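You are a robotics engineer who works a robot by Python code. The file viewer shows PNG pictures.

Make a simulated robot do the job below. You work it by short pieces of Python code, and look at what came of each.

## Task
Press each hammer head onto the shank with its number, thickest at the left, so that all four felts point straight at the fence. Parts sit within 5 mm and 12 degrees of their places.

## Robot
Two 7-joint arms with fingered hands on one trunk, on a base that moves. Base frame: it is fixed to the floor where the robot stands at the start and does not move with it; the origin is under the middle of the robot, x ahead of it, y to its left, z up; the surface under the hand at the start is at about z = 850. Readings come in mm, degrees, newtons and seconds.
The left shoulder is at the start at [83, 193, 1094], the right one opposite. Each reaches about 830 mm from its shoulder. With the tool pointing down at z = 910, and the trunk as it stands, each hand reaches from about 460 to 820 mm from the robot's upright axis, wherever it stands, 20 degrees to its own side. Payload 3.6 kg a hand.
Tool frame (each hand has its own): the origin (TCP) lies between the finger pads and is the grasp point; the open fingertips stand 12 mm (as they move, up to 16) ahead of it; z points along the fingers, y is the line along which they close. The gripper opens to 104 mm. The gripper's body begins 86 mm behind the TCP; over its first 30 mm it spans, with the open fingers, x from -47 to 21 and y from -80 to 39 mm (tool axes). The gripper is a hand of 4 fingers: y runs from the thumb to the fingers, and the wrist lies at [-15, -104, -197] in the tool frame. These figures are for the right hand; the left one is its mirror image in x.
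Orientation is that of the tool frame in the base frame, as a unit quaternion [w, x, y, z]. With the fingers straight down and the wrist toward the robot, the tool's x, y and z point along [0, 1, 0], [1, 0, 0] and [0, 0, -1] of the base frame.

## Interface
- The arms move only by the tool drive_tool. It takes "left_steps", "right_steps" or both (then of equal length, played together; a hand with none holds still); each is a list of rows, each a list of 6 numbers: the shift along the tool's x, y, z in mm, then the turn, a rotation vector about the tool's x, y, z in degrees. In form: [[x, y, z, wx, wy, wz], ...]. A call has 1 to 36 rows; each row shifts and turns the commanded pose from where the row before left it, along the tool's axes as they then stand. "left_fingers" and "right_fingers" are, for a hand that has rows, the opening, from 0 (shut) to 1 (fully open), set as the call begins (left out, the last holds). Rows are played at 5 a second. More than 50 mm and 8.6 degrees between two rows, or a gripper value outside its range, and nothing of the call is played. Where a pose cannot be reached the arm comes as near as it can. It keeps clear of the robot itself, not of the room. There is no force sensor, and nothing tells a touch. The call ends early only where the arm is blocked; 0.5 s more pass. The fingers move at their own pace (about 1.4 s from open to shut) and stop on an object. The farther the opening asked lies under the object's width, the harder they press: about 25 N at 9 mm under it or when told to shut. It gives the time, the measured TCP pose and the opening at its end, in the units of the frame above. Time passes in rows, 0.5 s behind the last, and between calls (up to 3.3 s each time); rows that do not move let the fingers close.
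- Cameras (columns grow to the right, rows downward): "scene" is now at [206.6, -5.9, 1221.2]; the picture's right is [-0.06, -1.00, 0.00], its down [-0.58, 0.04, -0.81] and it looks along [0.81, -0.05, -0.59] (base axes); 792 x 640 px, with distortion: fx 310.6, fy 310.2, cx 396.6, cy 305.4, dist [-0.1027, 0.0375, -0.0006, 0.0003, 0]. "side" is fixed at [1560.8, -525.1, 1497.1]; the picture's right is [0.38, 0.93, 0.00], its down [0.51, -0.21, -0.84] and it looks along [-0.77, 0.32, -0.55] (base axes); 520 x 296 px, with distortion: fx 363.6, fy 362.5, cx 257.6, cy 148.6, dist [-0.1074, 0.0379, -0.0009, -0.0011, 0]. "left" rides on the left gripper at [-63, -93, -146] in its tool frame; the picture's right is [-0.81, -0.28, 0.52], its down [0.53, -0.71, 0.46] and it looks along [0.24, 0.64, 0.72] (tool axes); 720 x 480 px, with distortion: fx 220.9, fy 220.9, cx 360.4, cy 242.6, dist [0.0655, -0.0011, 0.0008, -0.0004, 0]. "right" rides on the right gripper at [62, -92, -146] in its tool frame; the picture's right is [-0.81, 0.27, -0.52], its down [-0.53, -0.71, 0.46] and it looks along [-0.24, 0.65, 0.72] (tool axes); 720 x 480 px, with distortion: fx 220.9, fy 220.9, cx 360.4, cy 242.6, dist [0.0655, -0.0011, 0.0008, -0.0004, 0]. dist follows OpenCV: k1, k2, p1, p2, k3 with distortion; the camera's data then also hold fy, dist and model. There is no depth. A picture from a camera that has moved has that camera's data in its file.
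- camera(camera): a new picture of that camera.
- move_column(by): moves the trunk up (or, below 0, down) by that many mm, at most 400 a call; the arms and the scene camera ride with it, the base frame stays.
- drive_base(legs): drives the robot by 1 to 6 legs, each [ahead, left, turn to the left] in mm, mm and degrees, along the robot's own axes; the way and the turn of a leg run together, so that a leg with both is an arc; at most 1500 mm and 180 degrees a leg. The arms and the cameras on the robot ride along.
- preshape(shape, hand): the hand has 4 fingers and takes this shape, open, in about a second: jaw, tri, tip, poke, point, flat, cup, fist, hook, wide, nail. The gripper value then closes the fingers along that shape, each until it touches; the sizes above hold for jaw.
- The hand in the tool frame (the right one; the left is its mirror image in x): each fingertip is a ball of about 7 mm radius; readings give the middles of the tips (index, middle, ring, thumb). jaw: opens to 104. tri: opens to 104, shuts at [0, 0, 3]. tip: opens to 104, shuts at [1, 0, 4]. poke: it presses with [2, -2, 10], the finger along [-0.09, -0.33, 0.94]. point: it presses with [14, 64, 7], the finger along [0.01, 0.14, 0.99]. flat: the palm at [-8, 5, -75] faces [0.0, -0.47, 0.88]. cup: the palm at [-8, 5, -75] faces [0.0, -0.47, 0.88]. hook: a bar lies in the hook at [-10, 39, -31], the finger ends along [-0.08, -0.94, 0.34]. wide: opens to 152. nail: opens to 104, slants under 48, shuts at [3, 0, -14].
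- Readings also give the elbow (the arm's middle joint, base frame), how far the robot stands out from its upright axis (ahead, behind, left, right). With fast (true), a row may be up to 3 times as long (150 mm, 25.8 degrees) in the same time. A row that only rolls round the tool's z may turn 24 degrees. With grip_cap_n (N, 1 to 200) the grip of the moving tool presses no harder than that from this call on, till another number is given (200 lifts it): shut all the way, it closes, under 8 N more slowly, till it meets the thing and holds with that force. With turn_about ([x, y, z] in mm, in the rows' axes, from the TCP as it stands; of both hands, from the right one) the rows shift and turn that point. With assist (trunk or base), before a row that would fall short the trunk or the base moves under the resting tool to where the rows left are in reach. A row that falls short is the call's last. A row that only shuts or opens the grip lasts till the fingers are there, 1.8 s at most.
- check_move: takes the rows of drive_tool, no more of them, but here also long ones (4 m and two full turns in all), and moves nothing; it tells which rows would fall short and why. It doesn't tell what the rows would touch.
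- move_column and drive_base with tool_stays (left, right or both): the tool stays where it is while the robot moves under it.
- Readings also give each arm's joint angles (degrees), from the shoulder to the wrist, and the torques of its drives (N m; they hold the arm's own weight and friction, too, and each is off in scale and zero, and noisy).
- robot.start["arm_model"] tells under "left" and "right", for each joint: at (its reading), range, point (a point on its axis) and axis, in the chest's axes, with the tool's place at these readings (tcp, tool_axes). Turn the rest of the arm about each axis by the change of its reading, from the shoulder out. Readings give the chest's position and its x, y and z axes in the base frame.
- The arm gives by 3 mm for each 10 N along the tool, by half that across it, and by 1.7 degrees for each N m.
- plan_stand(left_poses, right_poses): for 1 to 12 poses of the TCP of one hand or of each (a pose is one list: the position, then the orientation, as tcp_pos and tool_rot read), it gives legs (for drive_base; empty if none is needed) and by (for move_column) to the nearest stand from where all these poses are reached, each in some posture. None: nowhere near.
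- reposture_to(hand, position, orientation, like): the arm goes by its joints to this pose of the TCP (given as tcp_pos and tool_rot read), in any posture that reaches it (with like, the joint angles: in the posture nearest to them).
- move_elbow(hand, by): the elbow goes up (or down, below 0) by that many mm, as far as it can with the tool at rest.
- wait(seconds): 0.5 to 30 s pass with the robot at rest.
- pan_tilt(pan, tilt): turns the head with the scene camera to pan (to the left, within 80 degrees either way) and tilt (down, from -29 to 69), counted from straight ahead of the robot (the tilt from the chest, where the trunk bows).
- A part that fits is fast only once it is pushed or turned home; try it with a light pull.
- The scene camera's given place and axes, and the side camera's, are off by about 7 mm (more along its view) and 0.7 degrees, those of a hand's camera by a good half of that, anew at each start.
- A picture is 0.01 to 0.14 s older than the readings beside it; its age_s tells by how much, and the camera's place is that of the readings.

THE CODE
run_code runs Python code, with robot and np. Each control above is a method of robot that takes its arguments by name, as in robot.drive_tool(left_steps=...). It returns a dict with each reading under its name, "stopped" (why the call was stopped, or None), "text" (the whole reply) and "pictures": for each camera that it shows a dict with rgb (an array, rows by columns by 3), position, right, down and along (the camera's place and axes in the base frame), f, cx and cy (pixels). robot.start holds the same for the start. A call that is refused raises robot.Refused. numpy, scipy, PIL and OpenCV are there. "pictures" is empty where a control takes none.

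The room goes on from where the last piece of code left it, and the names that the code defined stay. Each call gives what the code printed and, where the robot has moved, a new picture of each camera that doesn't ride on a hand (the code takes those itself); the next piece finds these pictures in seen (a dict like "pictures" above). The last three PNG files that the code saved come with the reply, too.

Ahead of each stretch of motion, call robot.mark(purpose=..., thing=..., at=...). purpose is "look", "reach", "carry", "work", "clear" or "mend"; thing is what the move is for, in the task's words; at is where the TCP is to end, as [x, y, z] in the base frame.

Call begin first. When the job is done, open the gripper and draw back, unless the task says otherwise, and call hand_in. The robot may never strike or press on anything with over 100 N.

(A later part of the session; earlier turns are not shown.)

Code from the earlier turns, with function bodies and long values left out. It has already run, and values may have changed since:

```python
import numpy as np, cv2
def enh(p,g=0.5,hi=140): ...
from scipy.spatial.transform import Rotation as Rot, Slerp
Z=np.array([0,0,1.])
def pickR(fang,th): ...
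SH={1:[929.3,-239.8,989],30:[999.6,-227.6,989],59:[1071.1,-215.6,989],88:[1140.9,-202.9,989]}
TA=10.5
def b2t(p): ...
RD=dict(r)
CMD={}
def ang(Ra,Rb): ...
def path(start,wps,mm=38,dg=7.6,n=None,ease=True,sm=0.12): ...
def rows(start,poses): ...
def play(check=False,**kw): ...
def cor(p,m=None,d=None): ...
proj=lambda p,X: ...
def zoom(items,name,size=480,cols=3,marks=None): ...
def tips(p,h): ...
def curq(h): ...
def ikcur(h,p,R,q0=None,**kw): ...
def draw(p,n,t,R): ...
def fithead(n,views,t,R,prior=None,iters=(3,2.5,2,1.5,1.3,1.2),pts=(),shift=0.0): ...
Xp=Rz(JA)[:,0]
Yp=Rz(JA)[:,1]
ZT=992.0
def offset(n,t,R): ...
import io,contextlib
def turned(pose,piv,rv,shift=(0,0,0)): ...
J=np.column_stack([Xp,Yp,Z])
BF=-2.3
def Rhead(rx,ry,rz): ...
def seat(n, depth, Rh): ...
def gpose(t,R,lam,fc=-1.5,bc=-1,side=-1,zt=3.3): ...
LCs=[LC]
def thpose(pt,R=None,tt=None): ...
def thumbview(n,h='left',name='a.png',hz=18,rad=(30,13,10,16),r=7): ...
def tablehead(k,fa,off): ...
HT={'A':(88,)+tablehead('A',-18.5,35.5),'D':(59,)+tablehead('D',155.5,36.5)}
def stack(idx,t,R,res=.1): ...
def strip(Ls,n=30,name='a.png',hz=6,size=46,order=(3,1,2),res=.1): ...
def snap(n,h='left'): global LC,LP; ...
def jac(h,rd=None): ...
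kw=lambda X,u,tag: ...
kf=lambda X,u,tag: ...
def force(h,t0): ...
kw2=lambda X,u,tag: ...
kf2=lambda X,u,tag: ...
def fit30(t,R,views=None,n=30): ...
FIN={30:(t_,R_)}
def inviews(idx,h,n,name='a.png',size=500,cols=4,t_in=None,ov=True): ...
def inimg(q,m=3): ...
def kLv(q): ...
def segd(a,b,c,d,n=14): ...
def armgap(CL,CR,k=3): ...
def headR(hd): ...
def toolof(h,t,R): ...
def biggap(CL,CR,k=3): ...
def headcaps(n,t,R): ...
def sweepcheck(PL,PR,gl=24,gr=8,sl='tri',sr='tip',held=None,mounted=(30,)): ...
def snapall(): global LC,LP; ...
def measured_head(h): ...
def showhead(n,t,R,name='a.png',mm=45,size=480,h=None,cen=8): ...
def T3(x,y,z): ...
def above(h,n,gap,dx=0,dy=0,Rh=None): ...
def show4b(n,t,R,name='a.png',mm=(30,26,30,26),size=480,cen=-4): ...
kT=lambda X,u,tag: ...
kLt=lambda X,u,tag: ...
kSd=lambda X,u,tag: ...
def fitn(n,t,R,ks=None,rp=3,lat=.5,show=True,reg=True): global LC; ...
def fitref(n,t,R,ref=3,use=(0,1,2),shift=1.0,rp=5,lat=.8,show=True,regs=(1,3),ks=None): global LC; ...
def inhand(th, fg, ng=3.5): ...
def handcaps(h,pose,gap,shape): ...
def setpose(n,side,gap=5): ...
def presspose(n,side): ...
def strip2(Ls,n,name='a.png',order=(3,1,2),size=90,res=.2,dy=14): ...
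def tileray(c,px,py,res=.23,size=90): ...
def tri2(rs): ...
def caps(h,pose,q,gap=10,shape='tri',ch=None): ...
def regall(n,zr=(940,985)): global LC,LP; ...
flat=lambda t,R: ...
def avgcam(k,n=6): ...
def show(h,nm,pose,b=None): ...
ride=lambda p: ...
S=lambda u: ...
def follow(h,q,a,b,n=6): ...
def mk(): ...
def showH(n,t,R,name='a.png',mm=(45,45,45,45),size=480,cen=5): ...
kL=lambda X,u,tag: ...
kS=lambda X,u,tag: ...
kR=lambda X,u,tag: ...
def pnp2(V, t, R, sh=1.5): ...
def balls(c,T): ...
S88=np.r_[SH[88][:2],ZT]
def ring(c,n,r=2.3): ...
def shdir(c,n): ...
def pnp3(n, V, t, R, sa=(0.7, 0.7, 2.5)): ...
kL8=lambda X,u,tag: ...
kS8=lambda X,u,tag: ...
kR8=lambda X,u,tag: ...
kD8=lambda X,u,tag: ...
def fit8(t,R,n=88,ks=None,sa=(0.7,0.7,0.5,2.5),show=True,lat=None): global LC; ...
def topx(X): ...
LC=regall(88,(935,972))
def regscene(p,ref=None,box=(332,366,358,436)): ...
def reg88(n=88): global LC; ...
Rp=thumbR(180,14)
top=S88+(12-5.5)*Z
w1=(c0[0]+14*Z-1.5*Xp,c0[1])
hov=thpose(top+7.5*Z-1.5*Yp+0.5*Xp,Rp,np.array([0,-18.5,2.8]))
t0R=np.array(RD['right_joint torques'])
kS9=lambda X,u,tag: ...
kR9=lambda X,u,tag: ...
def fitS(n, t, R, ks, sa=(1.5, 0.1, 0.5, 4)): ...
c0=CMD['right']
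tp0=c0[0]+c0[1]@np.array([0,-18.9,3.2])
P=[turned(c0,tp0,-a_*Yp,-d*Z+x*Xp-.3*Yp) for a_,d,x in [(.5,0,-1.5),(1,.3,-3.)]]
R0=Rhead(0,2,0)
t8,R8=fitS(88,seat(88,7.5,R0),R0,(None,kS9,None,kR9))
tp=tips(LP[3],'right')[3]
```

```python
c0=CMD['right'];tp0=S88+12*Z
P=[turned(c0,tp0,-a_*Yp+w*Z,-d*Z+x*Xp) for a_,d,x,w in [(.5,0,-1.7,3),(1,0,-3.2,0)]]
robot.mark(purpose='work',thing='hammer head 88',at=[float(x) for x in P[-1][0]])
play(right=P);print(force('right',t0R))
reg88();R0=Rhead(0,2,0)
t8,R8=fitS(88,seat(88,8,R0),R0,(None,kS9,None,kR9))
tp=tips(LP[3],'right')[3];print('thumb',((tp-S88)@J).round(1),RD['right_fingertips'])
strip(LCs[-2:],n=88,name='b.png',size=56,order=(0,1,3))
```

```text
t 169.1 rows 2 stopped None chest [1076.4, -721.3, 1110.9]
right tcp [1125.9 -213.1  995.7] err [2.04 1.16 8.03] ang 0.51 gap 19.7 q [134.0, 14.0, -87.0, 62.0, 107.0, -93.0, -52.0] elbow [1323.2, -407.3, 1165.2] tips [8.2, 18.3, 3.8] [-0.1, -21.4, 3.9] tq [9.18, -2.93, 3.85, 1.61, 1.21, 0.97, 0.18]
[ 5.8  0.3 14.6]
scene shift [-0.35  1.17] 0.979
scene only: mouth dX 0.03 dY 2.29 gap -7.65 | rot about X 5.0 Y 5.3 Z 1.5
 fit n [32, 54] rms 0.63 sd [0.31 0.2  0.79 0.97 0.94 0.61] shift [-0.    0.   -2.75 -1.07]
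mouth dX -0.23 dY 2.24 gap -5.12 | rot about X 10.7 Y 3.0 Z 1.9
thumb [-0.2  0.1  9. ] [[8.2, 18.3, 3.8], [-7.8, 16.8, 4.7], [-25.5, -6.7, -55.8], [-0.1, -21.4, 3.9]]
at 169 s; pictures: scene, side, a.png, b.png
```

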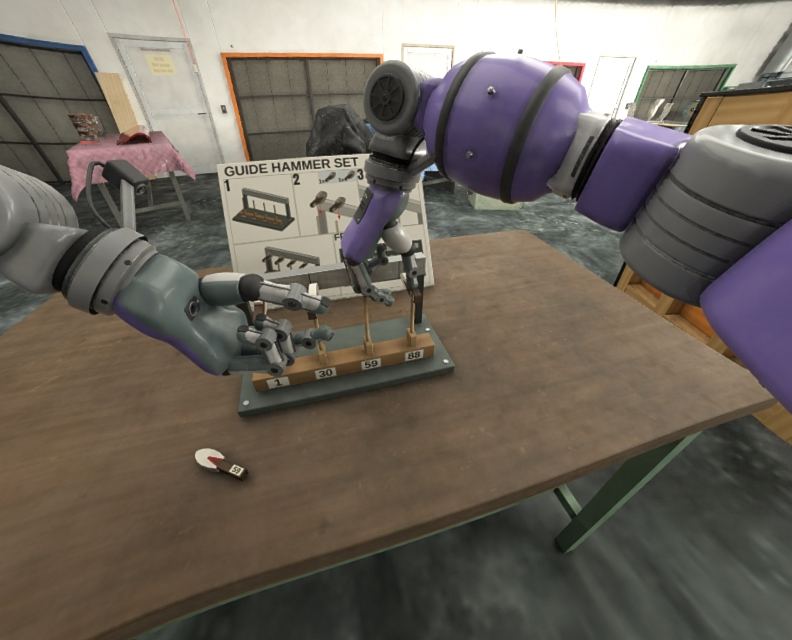

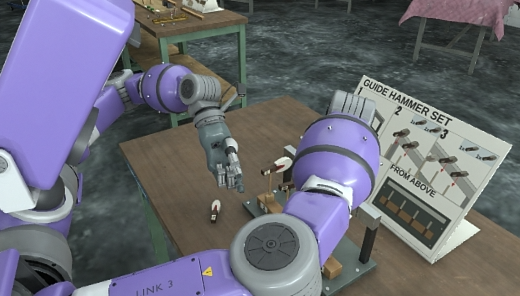

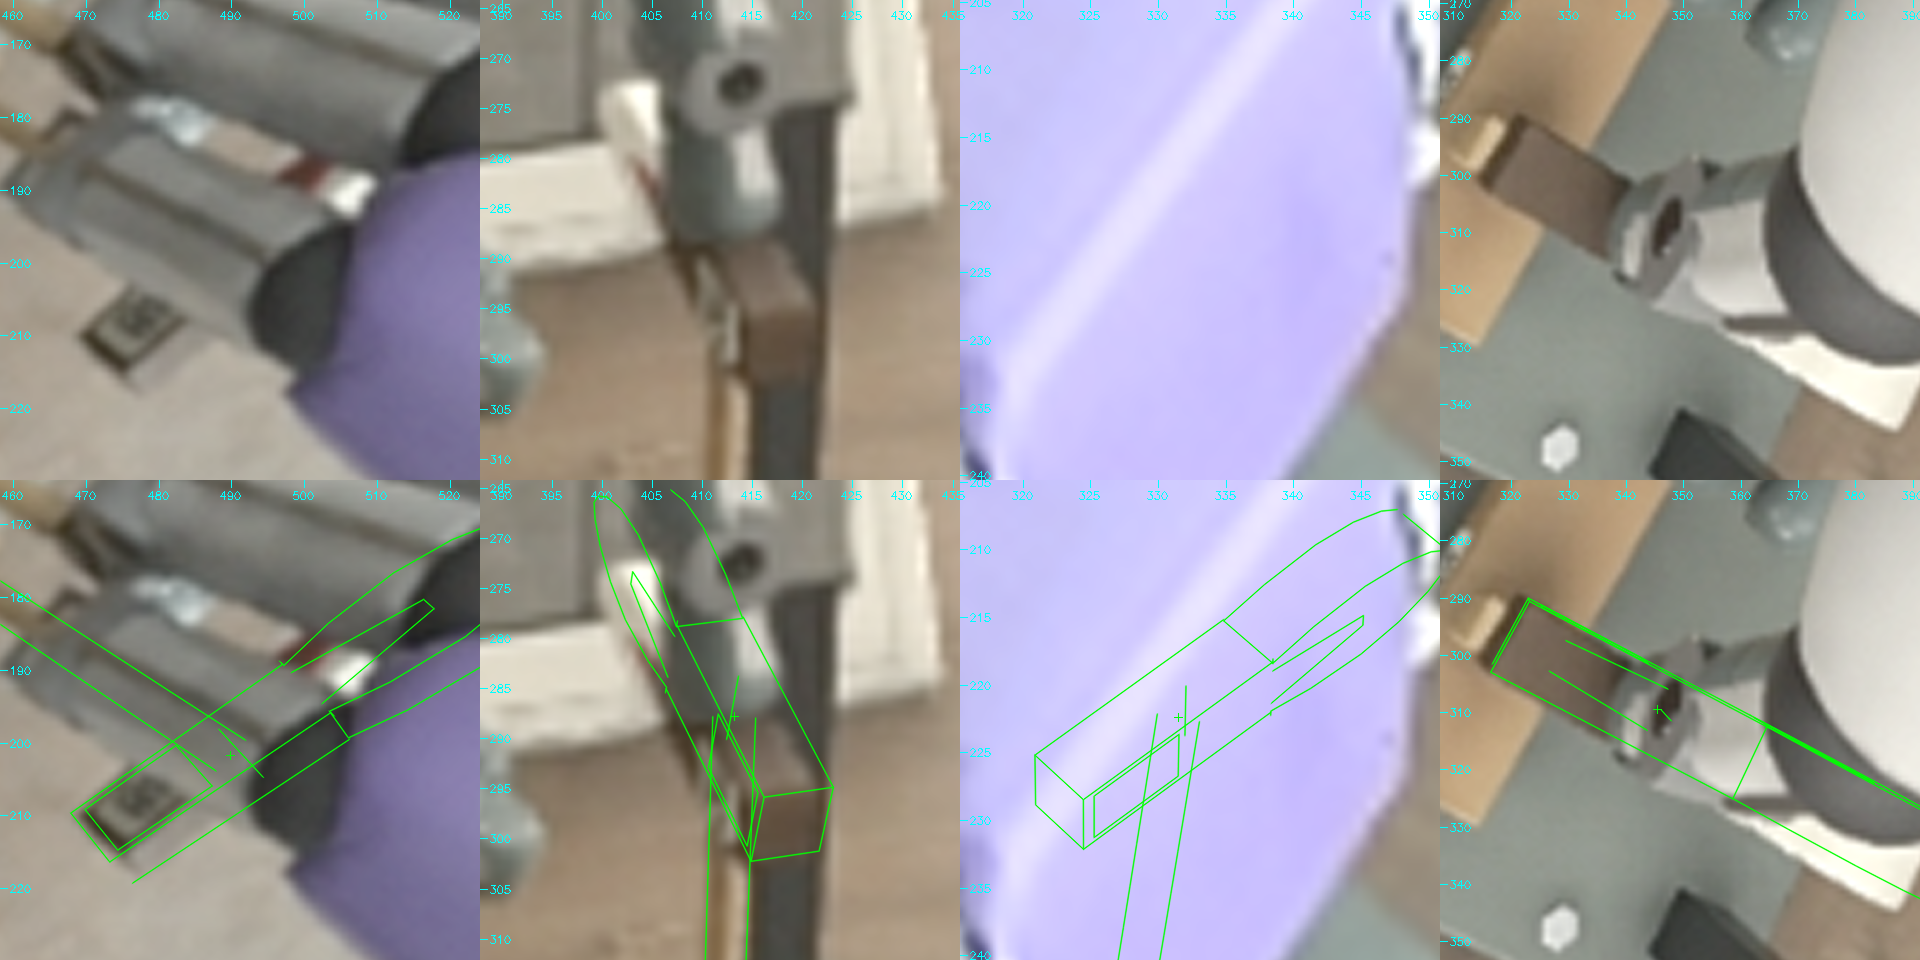

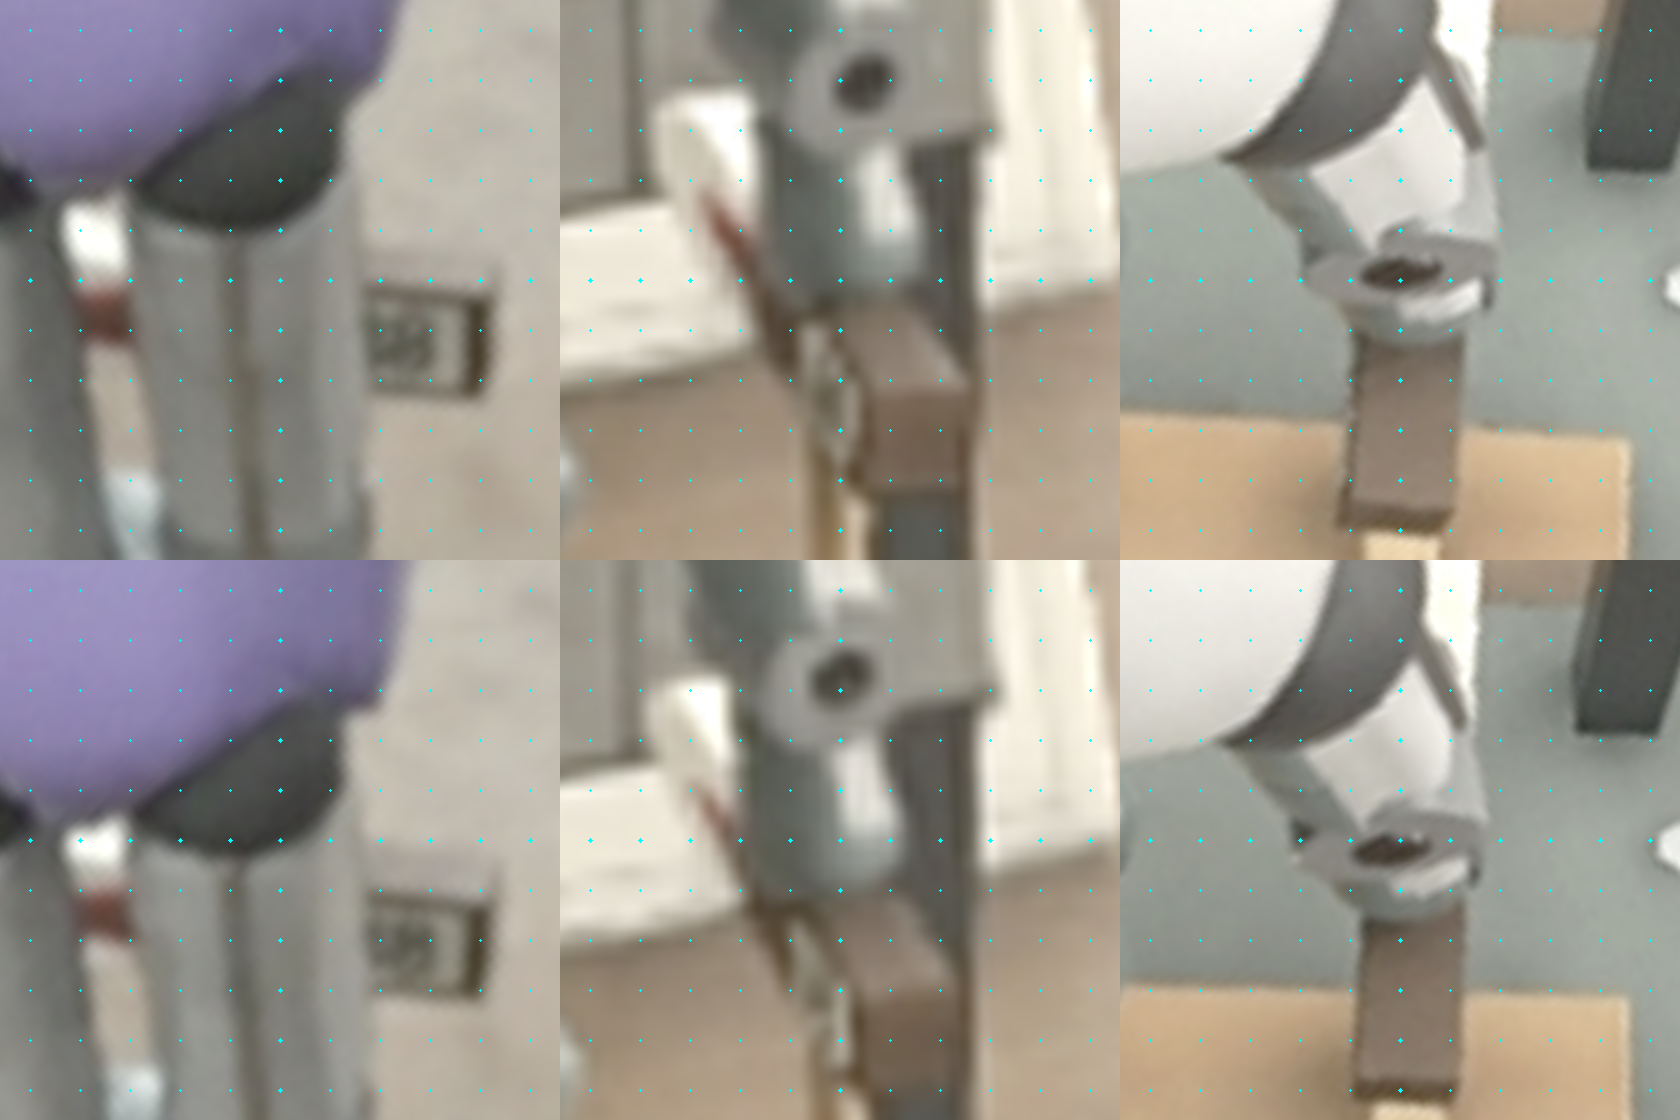

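```python
c0=CMD['right'];tp0=S88+12*Z
P=[turned(c0,tp0,w*Z,-d*Z+x*Xp) for d,x,w in [(2,.2,-1.5),(3.5,.3,-1)]]
robot.mark(purpose='work',thing='hammer head 88',at=[float(x) for x in P[-1][0]])
play(right=P);print(force('right',t0R))
reg88();R0=Rhead(0,0,0)
tp=tips(LP[3],'right')[3];print('thumb',((tp-S88)@J).round(1),RD['right_fingertips'])
show4b(88,seat(88,9.5,R0),R0,mm=(40,34,34,34),cen=3)
strip(LCs[-2:],n=88,name='b.png',size=56,order=(0,1,3),hz=0)
```

```text
t 170.0 rows 2 stopped None chest [1077.1, -720.6, 1114.4]
right tcp [1125.6 -213.2  995.6] err [ 1.53  0.6  11.43] ang 0.98 gap 20.3 q [134.0, 14.0, -88.0, 62.0, 107.0, -92.0, -51.0] elbow [1323.1, -409.9, 1166.7] tips [8.2, 18.3, 3.8] [-0.7, -20.9, 2.4] tq [7.08, -3.35, 2.29, 1.72, 1.27, 1.2, 0.16]
[ 6.2 -0.3 19.4]
scene shift [-0.4   2.73] 0.972
thumb [-1.7  0.1 10.2] [[8.2, 18.3, 3.8], [-7.8, 16.8, 4.7], [-25.5, -6.7, -55.8], [-0.7, -20.9, 2.4]]
at 170 s; pictures: scene, side, a.png, b.png
```

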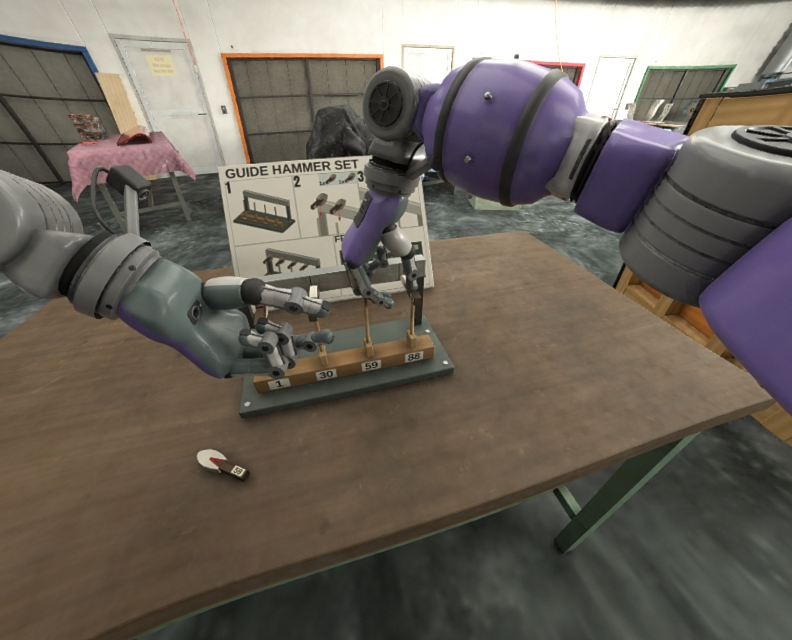

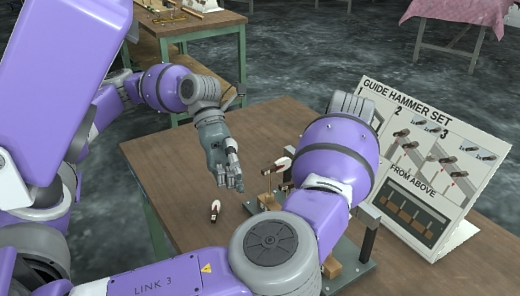

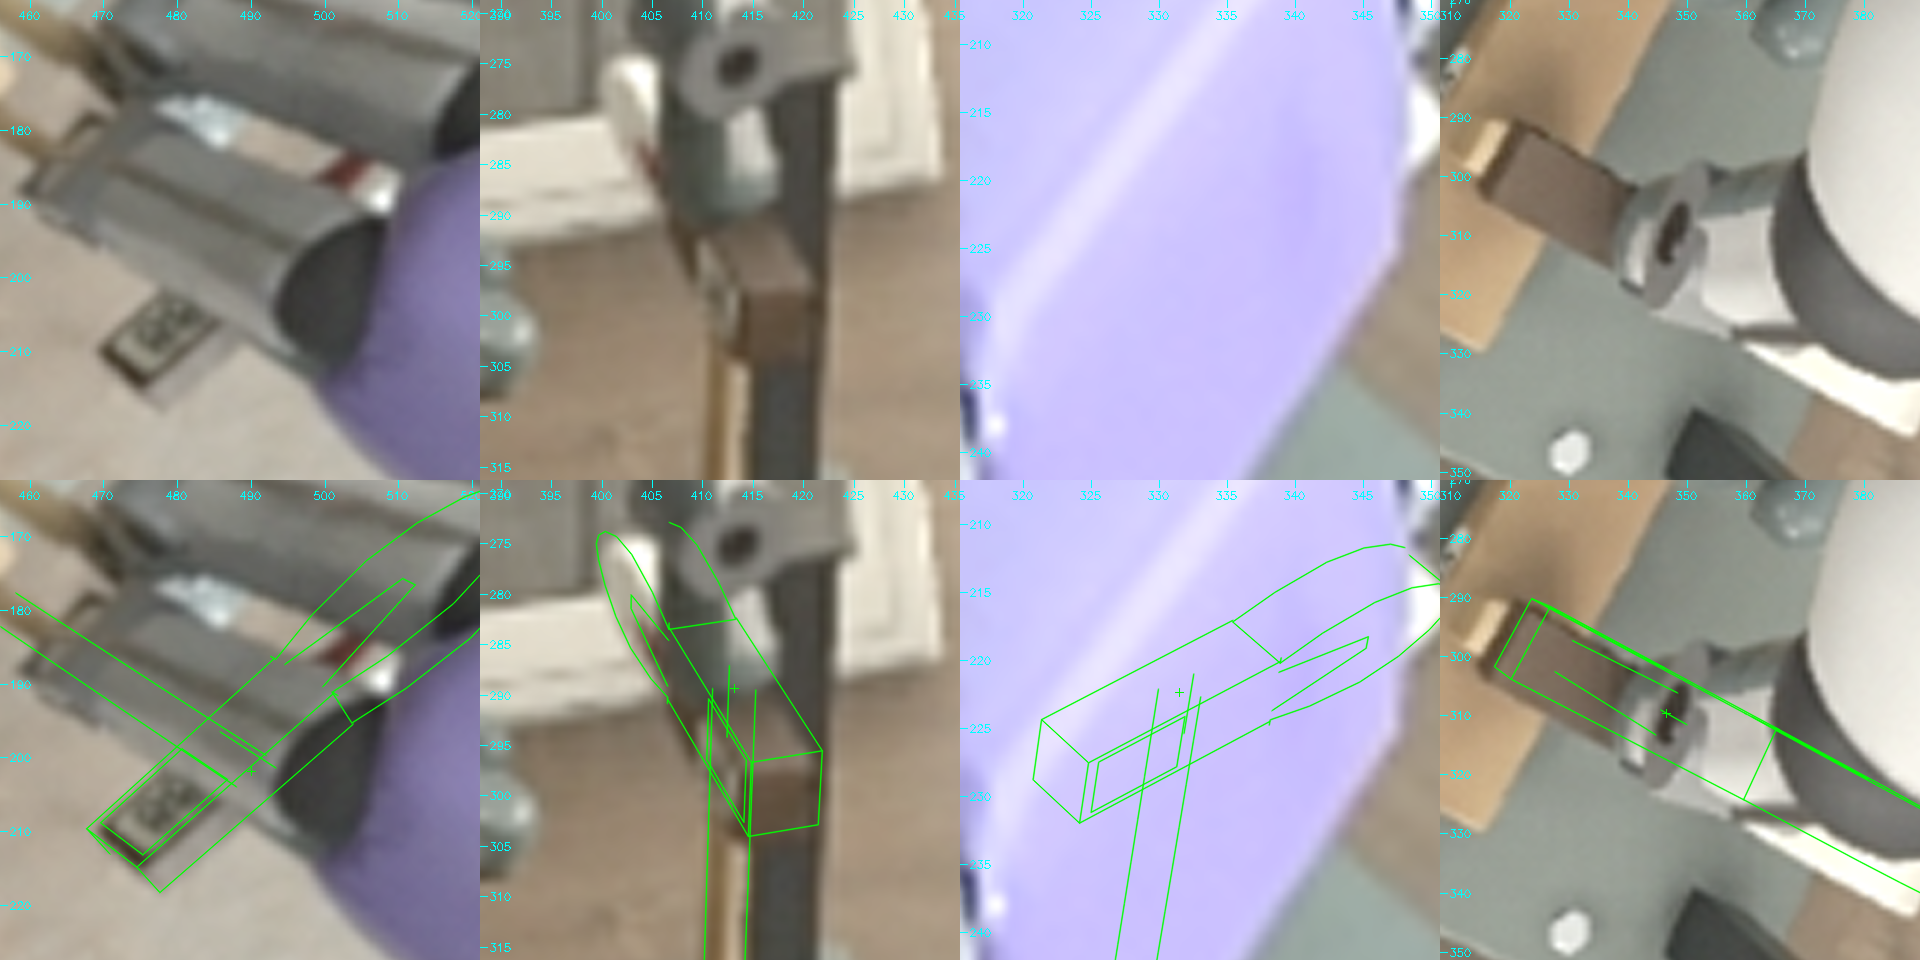

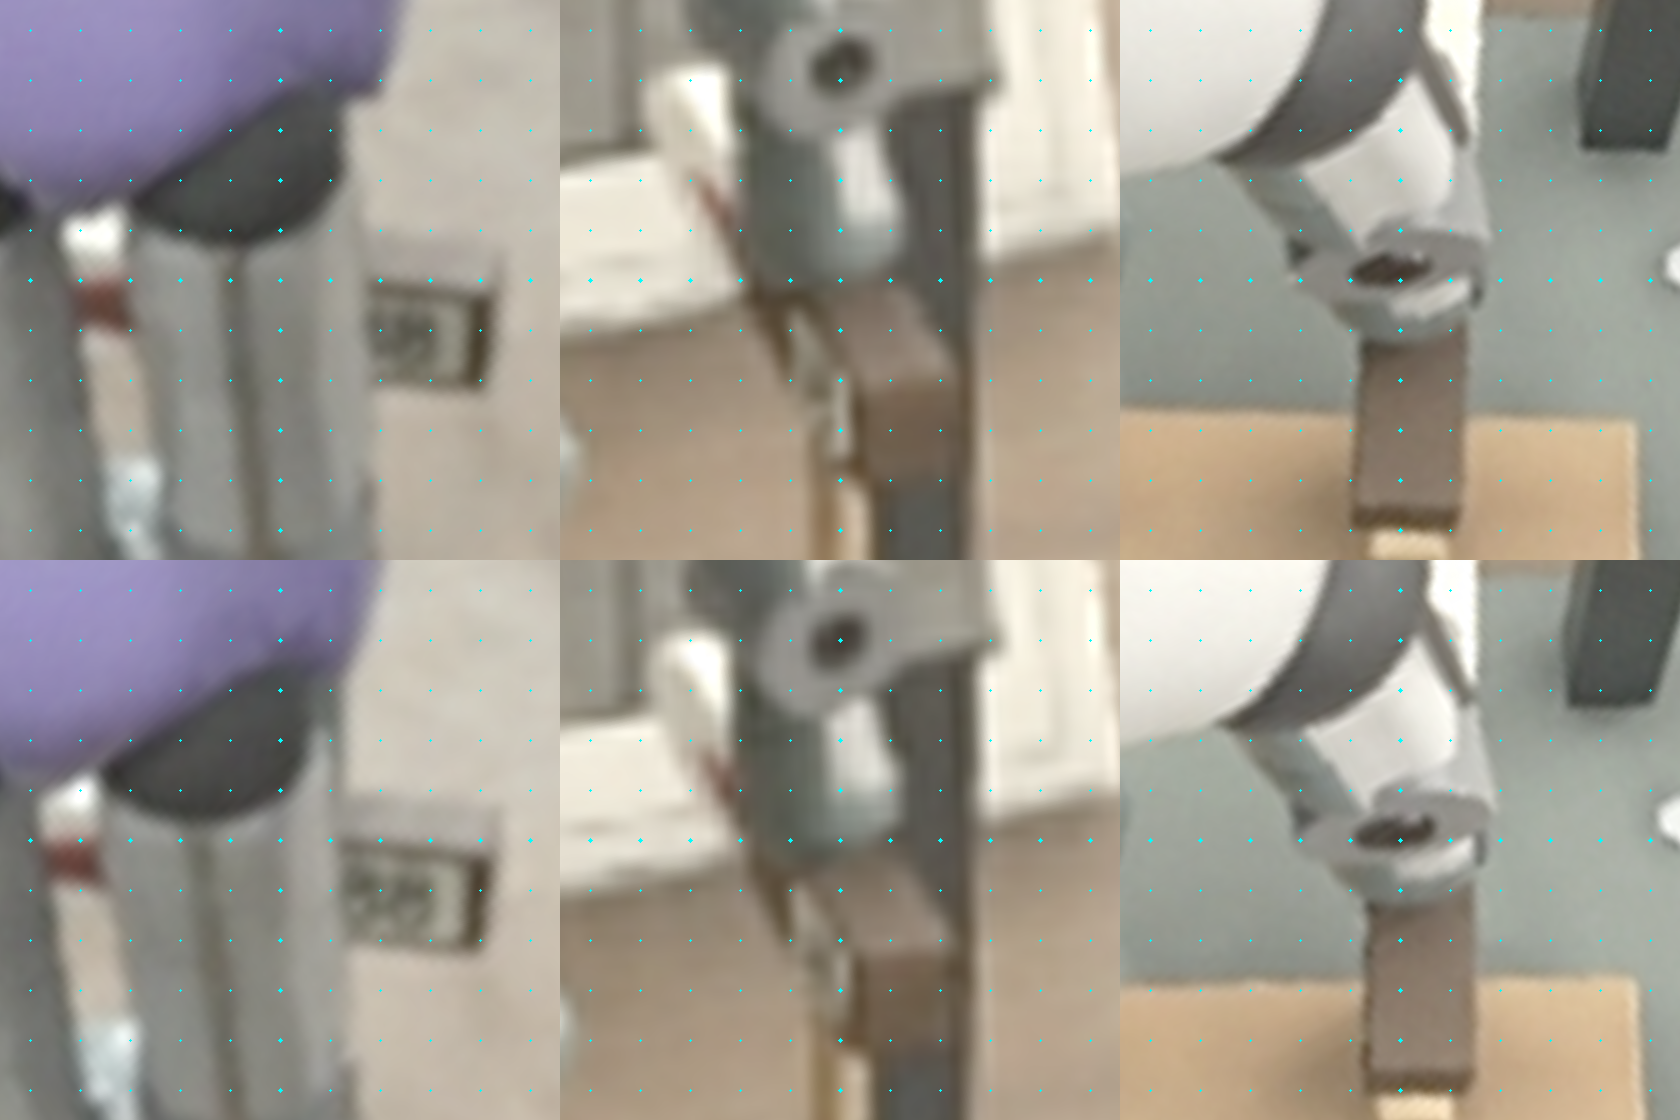

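```python
B1=RD['robot x, y, heading'];print(HT['D'])
nD,tD,RDh=HT['D'];U_,_,V_=np.linalg.svd(RDh);RDh=U_@V_
cS=LC[1];cL=LC[0]
tD2,RD2=fithead(59,[(cor(LP[1]),kf),(cor(LP[0]),kf)],tD,RDh,prior=flat,iters=(5,4,3,2,1.5,1.2),shift=2);print(tD2,np.degrees(np.arctan2(RD2[1,0],RD2[0,0])),b2t(tD2))
THD=30;aD=np.degrees(np.arctan2(RD2[1,0],RD2[0,0]));Rk=pickR(aD,THD)
pD=(tD2+RD2@[-15.5,1.2,3.6]-3.4*Rk[:,2],Rk);hD=(pD[0]+62*Z,Rk)
qD,e,m,el=ikcur('right',*pD,np.array([99,11,-72,97,99,-71,-89.]));print(qD.round(0),m,el)
IND=inhand(THD,-15.5,3.5);sp=setpose(59,-1,13);qL0=curq('left')
for pos in [(470,140,1040),(540,130,1045),(600,130,1045),(430,170,1040)]:
  for fh in (105,120,135,150):
    t=T3(*pos);R=headR(fh+TA);Rg=R@IND[1].T;g=(t-Rg@IND[0],Rg);k=gpose(t,R,-3,fc=-1.5,bc=-1.5,side=-1,zt=3.6)
    qr,mr=follow('right',qD,pD,g);ql,ml=follow('left',qL0,CMD['left'],k,8);qs,ms=follow('left',ql,k,sp,4)
    print(pos,fh,'m',round(mr),round(ml),round(ms),'ang',round(ang(pD[1],g[1])),round(ang(CMD['left'][1],k[1])),round(ang(k[1],sp[1])),qr.round(0),ql.round(0),[x for x in armgap(caps('left',k,ql,10,'tri'),caps('right',g,qr,12,'tip'),60) if x[1] in('fore','upper','wrist','cam') or x[2] in('fore','upper','wrist','cam')][:1])
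```

```text
(59, array([ 900.76, -379.76,  854.9 ]), array([[-0.91, -0.41,  0.  ],
       [ 0.41, -0.91,  0.  ],
       [ 0.  ,  0.  ,  1.  ]]))
 fit n [73, 161] rms 0.42 sd [0.22 0.15 0.1  0.1  0.1  0.15] shift [-0.   -0.    1.75  2.02]
[ 899.56 -379.09  854.92] 154.55337638999967 [489.59 107.18   0.  ]
[ 98.  10. -72.  94.  99. -71. -90.] 32.62658780588574 [1304.27 -423.79  980.67]
(470, 140, 1040) 105 m -1 25 32 ang 96 154 15 [141. -22. -91.  85.  85. -94. -47.] [111.  71. -49. 115. 113. -83. -13.] [(-8, 'cam', 'wrist')]
(470, 140, 1040) 120 m -1 22 29 ang 92 144 30 [146. -22. -92.  88.  78. -99. -51.] [114.  74. -51. 122. 105. -80.   4.] [(-13, 'cam', 'wrist')]
(470, 140, 1040) 135 m -1 17 24 ang 90 133 45 [ 148.  -22.  -94.   97.   67. -102.  -57.] [117.  75. -54. 127.  97. -79.  23.] [(20, 'cam', 'fore')]
(470, 140, 1040) 150 m 7 12 21 ang 90 124 60 [145. -16. -93. 110.  59. -96. -65.] [122.  75. -58. 132.  89. -83.  42.] [(38, 'cam', 'fore')]
(540, 130, 1045) 105 m -1 25 33 ang 96 154 15 [ 149.  -22.  -95.   90.   87. -102.  -42.] [116.  60. -53. 118. 107. -82.  -0.] [(1, 'cam', 'fore')]
(540, 130, 1045) 120 m -1 20 29 ang 92 144 30 [ 153.  -22.  -97.   99.   79. -106.  -46.] [119.  62. -56. 124.  99. -80.  17.] [(7, 'cam', 'fore')]
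(540, 130, 1045) 135 m 9 15 24 ang 90 133 45 [ 151.  -14.  -95.  113.   70. -102.  -52.] [124.  63. -60. 129.  91. -82.  36.] [(18, 'cam', 'fore')]
(540, 130, 1045) 150 m 18 12 21 ang 90 124 60 [146.  -4. -93. 125.  60. -97. -62.] [129.  61. -65. 132.  85. -87.  56.] [(34, 'cam', 'fore')]
(600, 130, 1045) 105 m 4 25 34 ang 96 154 15 [ 155.  -19. -101.   97.   87. -109.  -39.] [119.  50. -58. 116. 101. -80.   7.] [(-4, 'cam', 'fore')]
(600, 130, 1045) 120 m 10 22 31 ang 92 144 30 [ 154.  -12.  -99.  112.   78. -105.  -43.] [123.  51. -61. 122.  93. -80.  26.] [(4, 'cam', 'fore')]
(600, 130, 1045) 135 m 14 18 27 ang 90 133 45 [ 151.   -3.  -97.  124.   68. -101.  -51.] [128.  51. -66. 126.  86. -82.  45.] [(17, 'cam', 'fore')]
(600, 130, 1045) 150 m 10 15 24 ang 90 124 60 [145.   7. -94. 134.  57. -97. -64.] [133.  49. -71. 129.  81. -88.  64.] [(37, 'cam', 'fore')]
(430, 170, 1040) 105 m -1 26 30 ang 96 154 15 [139. -22. -91.  74.  83. -94. -53.] [111.  72. -50. 107. 114. -86. -23.] [(-29, 'fore', 'neck')]
(430, 170, 1040) 120 m -1 25 33 ang 92 144 30 [138. -22. -90.  84.  79. -90. -57.] [112.  76. -51. 113. 108. -81.  -7.] [(11, 'cam', 'wrist')]
(430, 170, 1040) 135 m -1 25 30 ang 90 133 45 [141. -22. -91.  88.  70. -93. -62.] [115.  78. -54. 119.  99. -79.  12.] [(9, 'cam', 'wrist')]
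(430, 170, 1040) 150 m -1 19 25 ang 90 124 60 [141. -22. -92.  97.  56. -94. -72.] [119.  79. -57. 125.  91. -81.  31.] [(47, 'cam', 'wrist')]
at 170 s; pictures: none, as the robot has not moved
```

```python
tH=T3(565,155,1048);RHo=headR(143+TA)
Rg=RHo@IND[1].T;gR=(tH-Rg@IND[0],Rg);tk=gpose(tH,RHo,-3,fc=-1.5,bc=-1.5,side=-1,zt=3.6)
wait=(T3(420,170,1095),tk[1])
cr,cl=CMD['right'],CMD['left']
PR0=[(cr[0]+6*Z+2.5*Xp,cr[1]),(cr[0]+14*Z+5.5*Xp,cr[1]),(cr[0]+34*Z+5.5*Xp,cr[1])]
s=PR0[-1];sr=Slerp([0,1],Rot.from_matrix([s[1],hD[1]]))
N=17
PR1=path(s,[(s[0]+22*Z-18*Yp,sr(.08).as_matrix()),(T3(690,135,1030),sr(.45).as_matrix()),(T3(570,100,965),sr(.85).as_matrix()),hD],n=N)
sl=Slerp([0,1],Rot.from_matrix([cl[1],wait[1]]))
PL1=path(cl,[(T3(500,130,1085),sl(.45).as_matrix()),wait],n=N)
print([round(np.linalg.norm(r_[3:]),1) for r_ in rows(cl,PL1)],[round(np.linalg.norm(r_[:3])) for r_ in rows(s,PR1)])
sweepcheck(PL1+[wait],PR1+[pD],gl=19,gr=21,sl='tip',sr='tri',mounted=(1,30,88))
play(left=[cl]*3+PL1+[wait],right=PR0+PR1+[pD],check=True)
```

```text
[np.float64(4.4), np.float64(8.0), np.float64(8.0), np.float64(8.0), np.float64(8.0), np.float64(8.0), np.float64(8.0), np.float64(8.0), np.float64(8.0), np.float64(8.0), np.float64(8.0), np.float64(8.0), np.float64(8.0), np.float64(8.0), np.float64(8.0), np.float64(8.0), np.float64(3.6)] [13, 17, 16, 17, 17, 17, 18, 20, 22, 23, 24, 24, 24, 24, 24, 24, 11]
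L[1030. -355. 1060.] R[1131. -221. 1028.] e0/0 m21/18 arms [(102, 'thumb', 'palmA')] env [(65, 'palmA', '1wood')] [(29, 'f1b', 's59')]
L[1011. -355. 1064.] R[1127. -236. 1034.] e0/0 m23/19 arms [(95, 'thumb', 'palmA')] env [(65, 'palmA', '1wood')] [(35, 'f1b', 's59')]
L[ 992. -355. 1068.] R[1122. -251. 1036.] e0/0 m25/20 arms [(92, 'thumb', 'palmA')] env [(72, 'palmA', '1wood')] [(40, 'thumb', '88wood')]
L[ 974. -355. 1071.] R[1115. -267. 1036.] e0/0 m28/21 arms [(93, 'thumb', 'palmA')] env [(77, 'f0a', '1wood')] [(48, 'thumb', '88wood')]
L[ 955. -355. 1075.] R[1108. -282. 1034.] e0/0 m29/23 arms [(95, 'f0c', 'f1a')] env [(82, 'f0a', '1wood')] [(57, 'thumb', '88wood')]
L[ 936. -355. 1079.] R[1099. -297. 1031.] e0/0 m26/25 arms [(101, 'f0c', 'f1a')] env [(90, 'f0b', '1wood')] [(68, 'thumb', '88wood')]
L[ 919. -354. 1082.] R[1087. -310. 1026.] e0/0 m24/26 arms [(106, 'thumb', 'palmB')] env [(97, 'f0b', '1wood')] [(72, 'f1c', '30wood')]
L[ 905. -353. 1085.] R[1073. -322. 1019.] e0/0 m22/28 arms [(106, 'thumb', 'palmB')] env [(104, 'f0b', '1wood')] [(72, 'f1c', '30wood')]
L[ 893. -351. 1087.] R[1057. -332. 1010.] e0/0 m21/30 arms [(105, 'thumb', 'palmB')] env [(109, 'f0b', '1wood')] [(75, 'f1c', '30wood')]
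L[ 883. -348. 1088.] R[1038. -342.  999.] e0/0 m21/32 arms [(102, 'thumb', 'palmB')] env [(113, 'f0c', '1wood')] [(71, 'thumb', '30wood')]
L[ 873. -345. 1089.] R[1020. -351.  988.] e0/0 m20/34 arms [(102, 'thumb', 'palmB')] env [(117, 'f0c', '1wood')] [(72, 'thumb', '30wood')]
L[ 863. -343. 1090.] R[1001. -360.  977.] e0/0 m21/35 arms [(105, 'thumb', 'palmB')] env [(122, 'f0c', '1wood')] [(78, 'thumb', '30wood')]
L[ 853. -340. 1091.] R[ 982. -368.  966.] e0/0 m21/37 arms [(109, 'thumb', 'palmB')] env [(127, 'f0c', '1wood')] [(83, 'thenar', '30wood')]
L[ 844. -337. 1092.] R[ 963. -375.  954.] e0/0 m22/38 arms [(114, 'thumb', 'palmB')] env [(133, 'f0c', '1wood')] [(85, 'thenar', '30wood')]
L[ 834. -334. 1093.] R[ 943. -381.  942.] e0/0 m23/35 arms [(120, 'thumb', 'palmB')] env [(139, 'f0c', '1wood')] [(82, 'thenar', '1wood')]
L[ 824. -331. 1094.] R[ 923. -385.  929.] e0/0 m25/33 arms [(127, 'thumb', 'palmB')] env [(146, 'f0c', '1wood')] [(81, 'thenar', '1wood')]
L[ 820. -330. 1095.] R[ 915. -388.  923.] e0/0 m26/31 arms [(129, 'f0c', 'palmB')] env [(149, 'f0c', '1wood')] [(82, 'thenar', '1wood')]
L[ 820. -330. 1095.] R[ 915. -388.  861.] e0/0 m26/32 arms [(160, 'f0c', 'wrist')] env [(149, 'f0c', '1wood')] [(41, 'wrist', '30wood')]
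every row is in reach
left fingertips at the last pose, as now bent (base frame): [[827.0, -316.0, 1091.0], [809.0, -329.0, 1142.0], [792.0, -324.0, 1150.0], [812.0, -346.0, 1092.0]]
right fingertips at the last pose, as now bent (base frame): [[911.0, -405.0, 856.0], [899.0, -399.0, 864.0], [923.0, -383.0, 925.0], [921.0, -367.0, 862.0]]
at 170 s; pictures: scene, side
```

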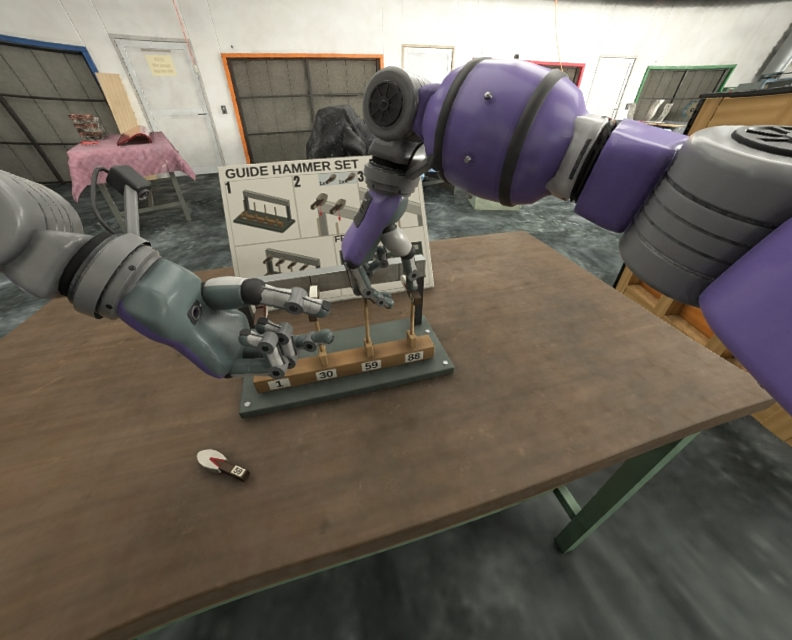

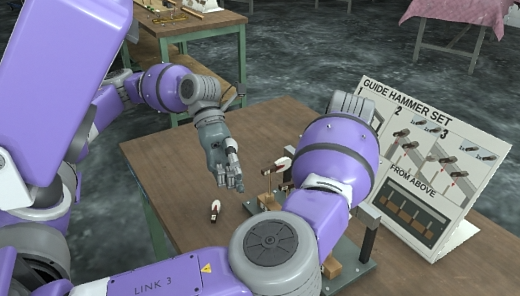

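```python
robot.mark(purpose='clear',thing='hammer head 88',at=[float(x) for x in PR0[-1][0]])
play(right=PR0)
reg88();R0=Rhead(0,0,0)
kA=lambda X,u,tag:tag in('wood','woodfar','felt','vee')
t8,R8=fitS(88,seat(88,9.8,R0),R0,(kL8,kA,None,kR9));FIN[88]=(t8,R8)
cL=cor(LP[0]);it=[]
for n in (30,1):
    t,R=FIN[n];S_=np.r_[SH[n][:2],ZT];R0=R
    try:
        t,R=fithead(n,[(cL,kA)],t,R,iters=(5,4,3,2,1.5,1.2),prior=lambda t,R:np.r_[np.degrees(Rot.from_matrix(R@R0.T).as_rotvec())/6,(t+R@[BF,-3.5,0]-S_)/2]);offset(n,t,R)
    except Exception as e: print(e)
    it.append((enh(cL,.8,230),proj(cL,t+15*R[:,0])[0],75,draw(cL,n,t,R)))
zoom(it,'b.png',750,2)
```

```text
t 171.1 rows 3 stopped None chest [1076.0, -720.3, 1113.1]
right tcp [1129.1 -212.7 1020.4] err [-0.37  0.09  2.23] ang 0.27 gap 19.0 q [136.0, 13.0, -86.0, 60.0, 108.0, -95.0, -52.0] elbow [1321.0, -409.1, 1176.1] tips [8.2, 18.3, 3.8] [-0.1, -15.3, 3.2] tq [17.04, 0.27, 5.89, 0.48, 0.22, -0.03, 0.15]
scene shift [0.03 2.91] 0.98
scene only: mouth dX 0.04 dY 2.30 gap -11.23 | rot about X 1.1 Y -2.8 Z -1.8
 fit n [59, 41, 41] rms 0.53 sd [0.21 0.17 0.37 0.52 0.9  0.55] shift [-0.    0.    2.32  1.57 -0.95  0.1 ]
mouth dX -0.17 dY 2.30 gap -11.11 | rot about X 2.4 Y -1.2 Z -0.3
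 fit n [249] rms 0.45 sd [0.36 0.24 0.56 0.33 0.32 0.28] shift [0. 0.]
mouth dX 0.90 dY 3.16 gap -7.92 | rot about X -2.6 Y -1.2 Z -4.6
 fit n [147] rms 0.41 sd [0.15 0.23 0.68 0.66 0.36 0.26] shift [0. 0.]
mouth dX 0.27 dY 3.89 gap -7.81 | rot about X 7.0 Y 1.6 Z 2.8
at 171 s; pictures: scene, side, a.png, b.png
```

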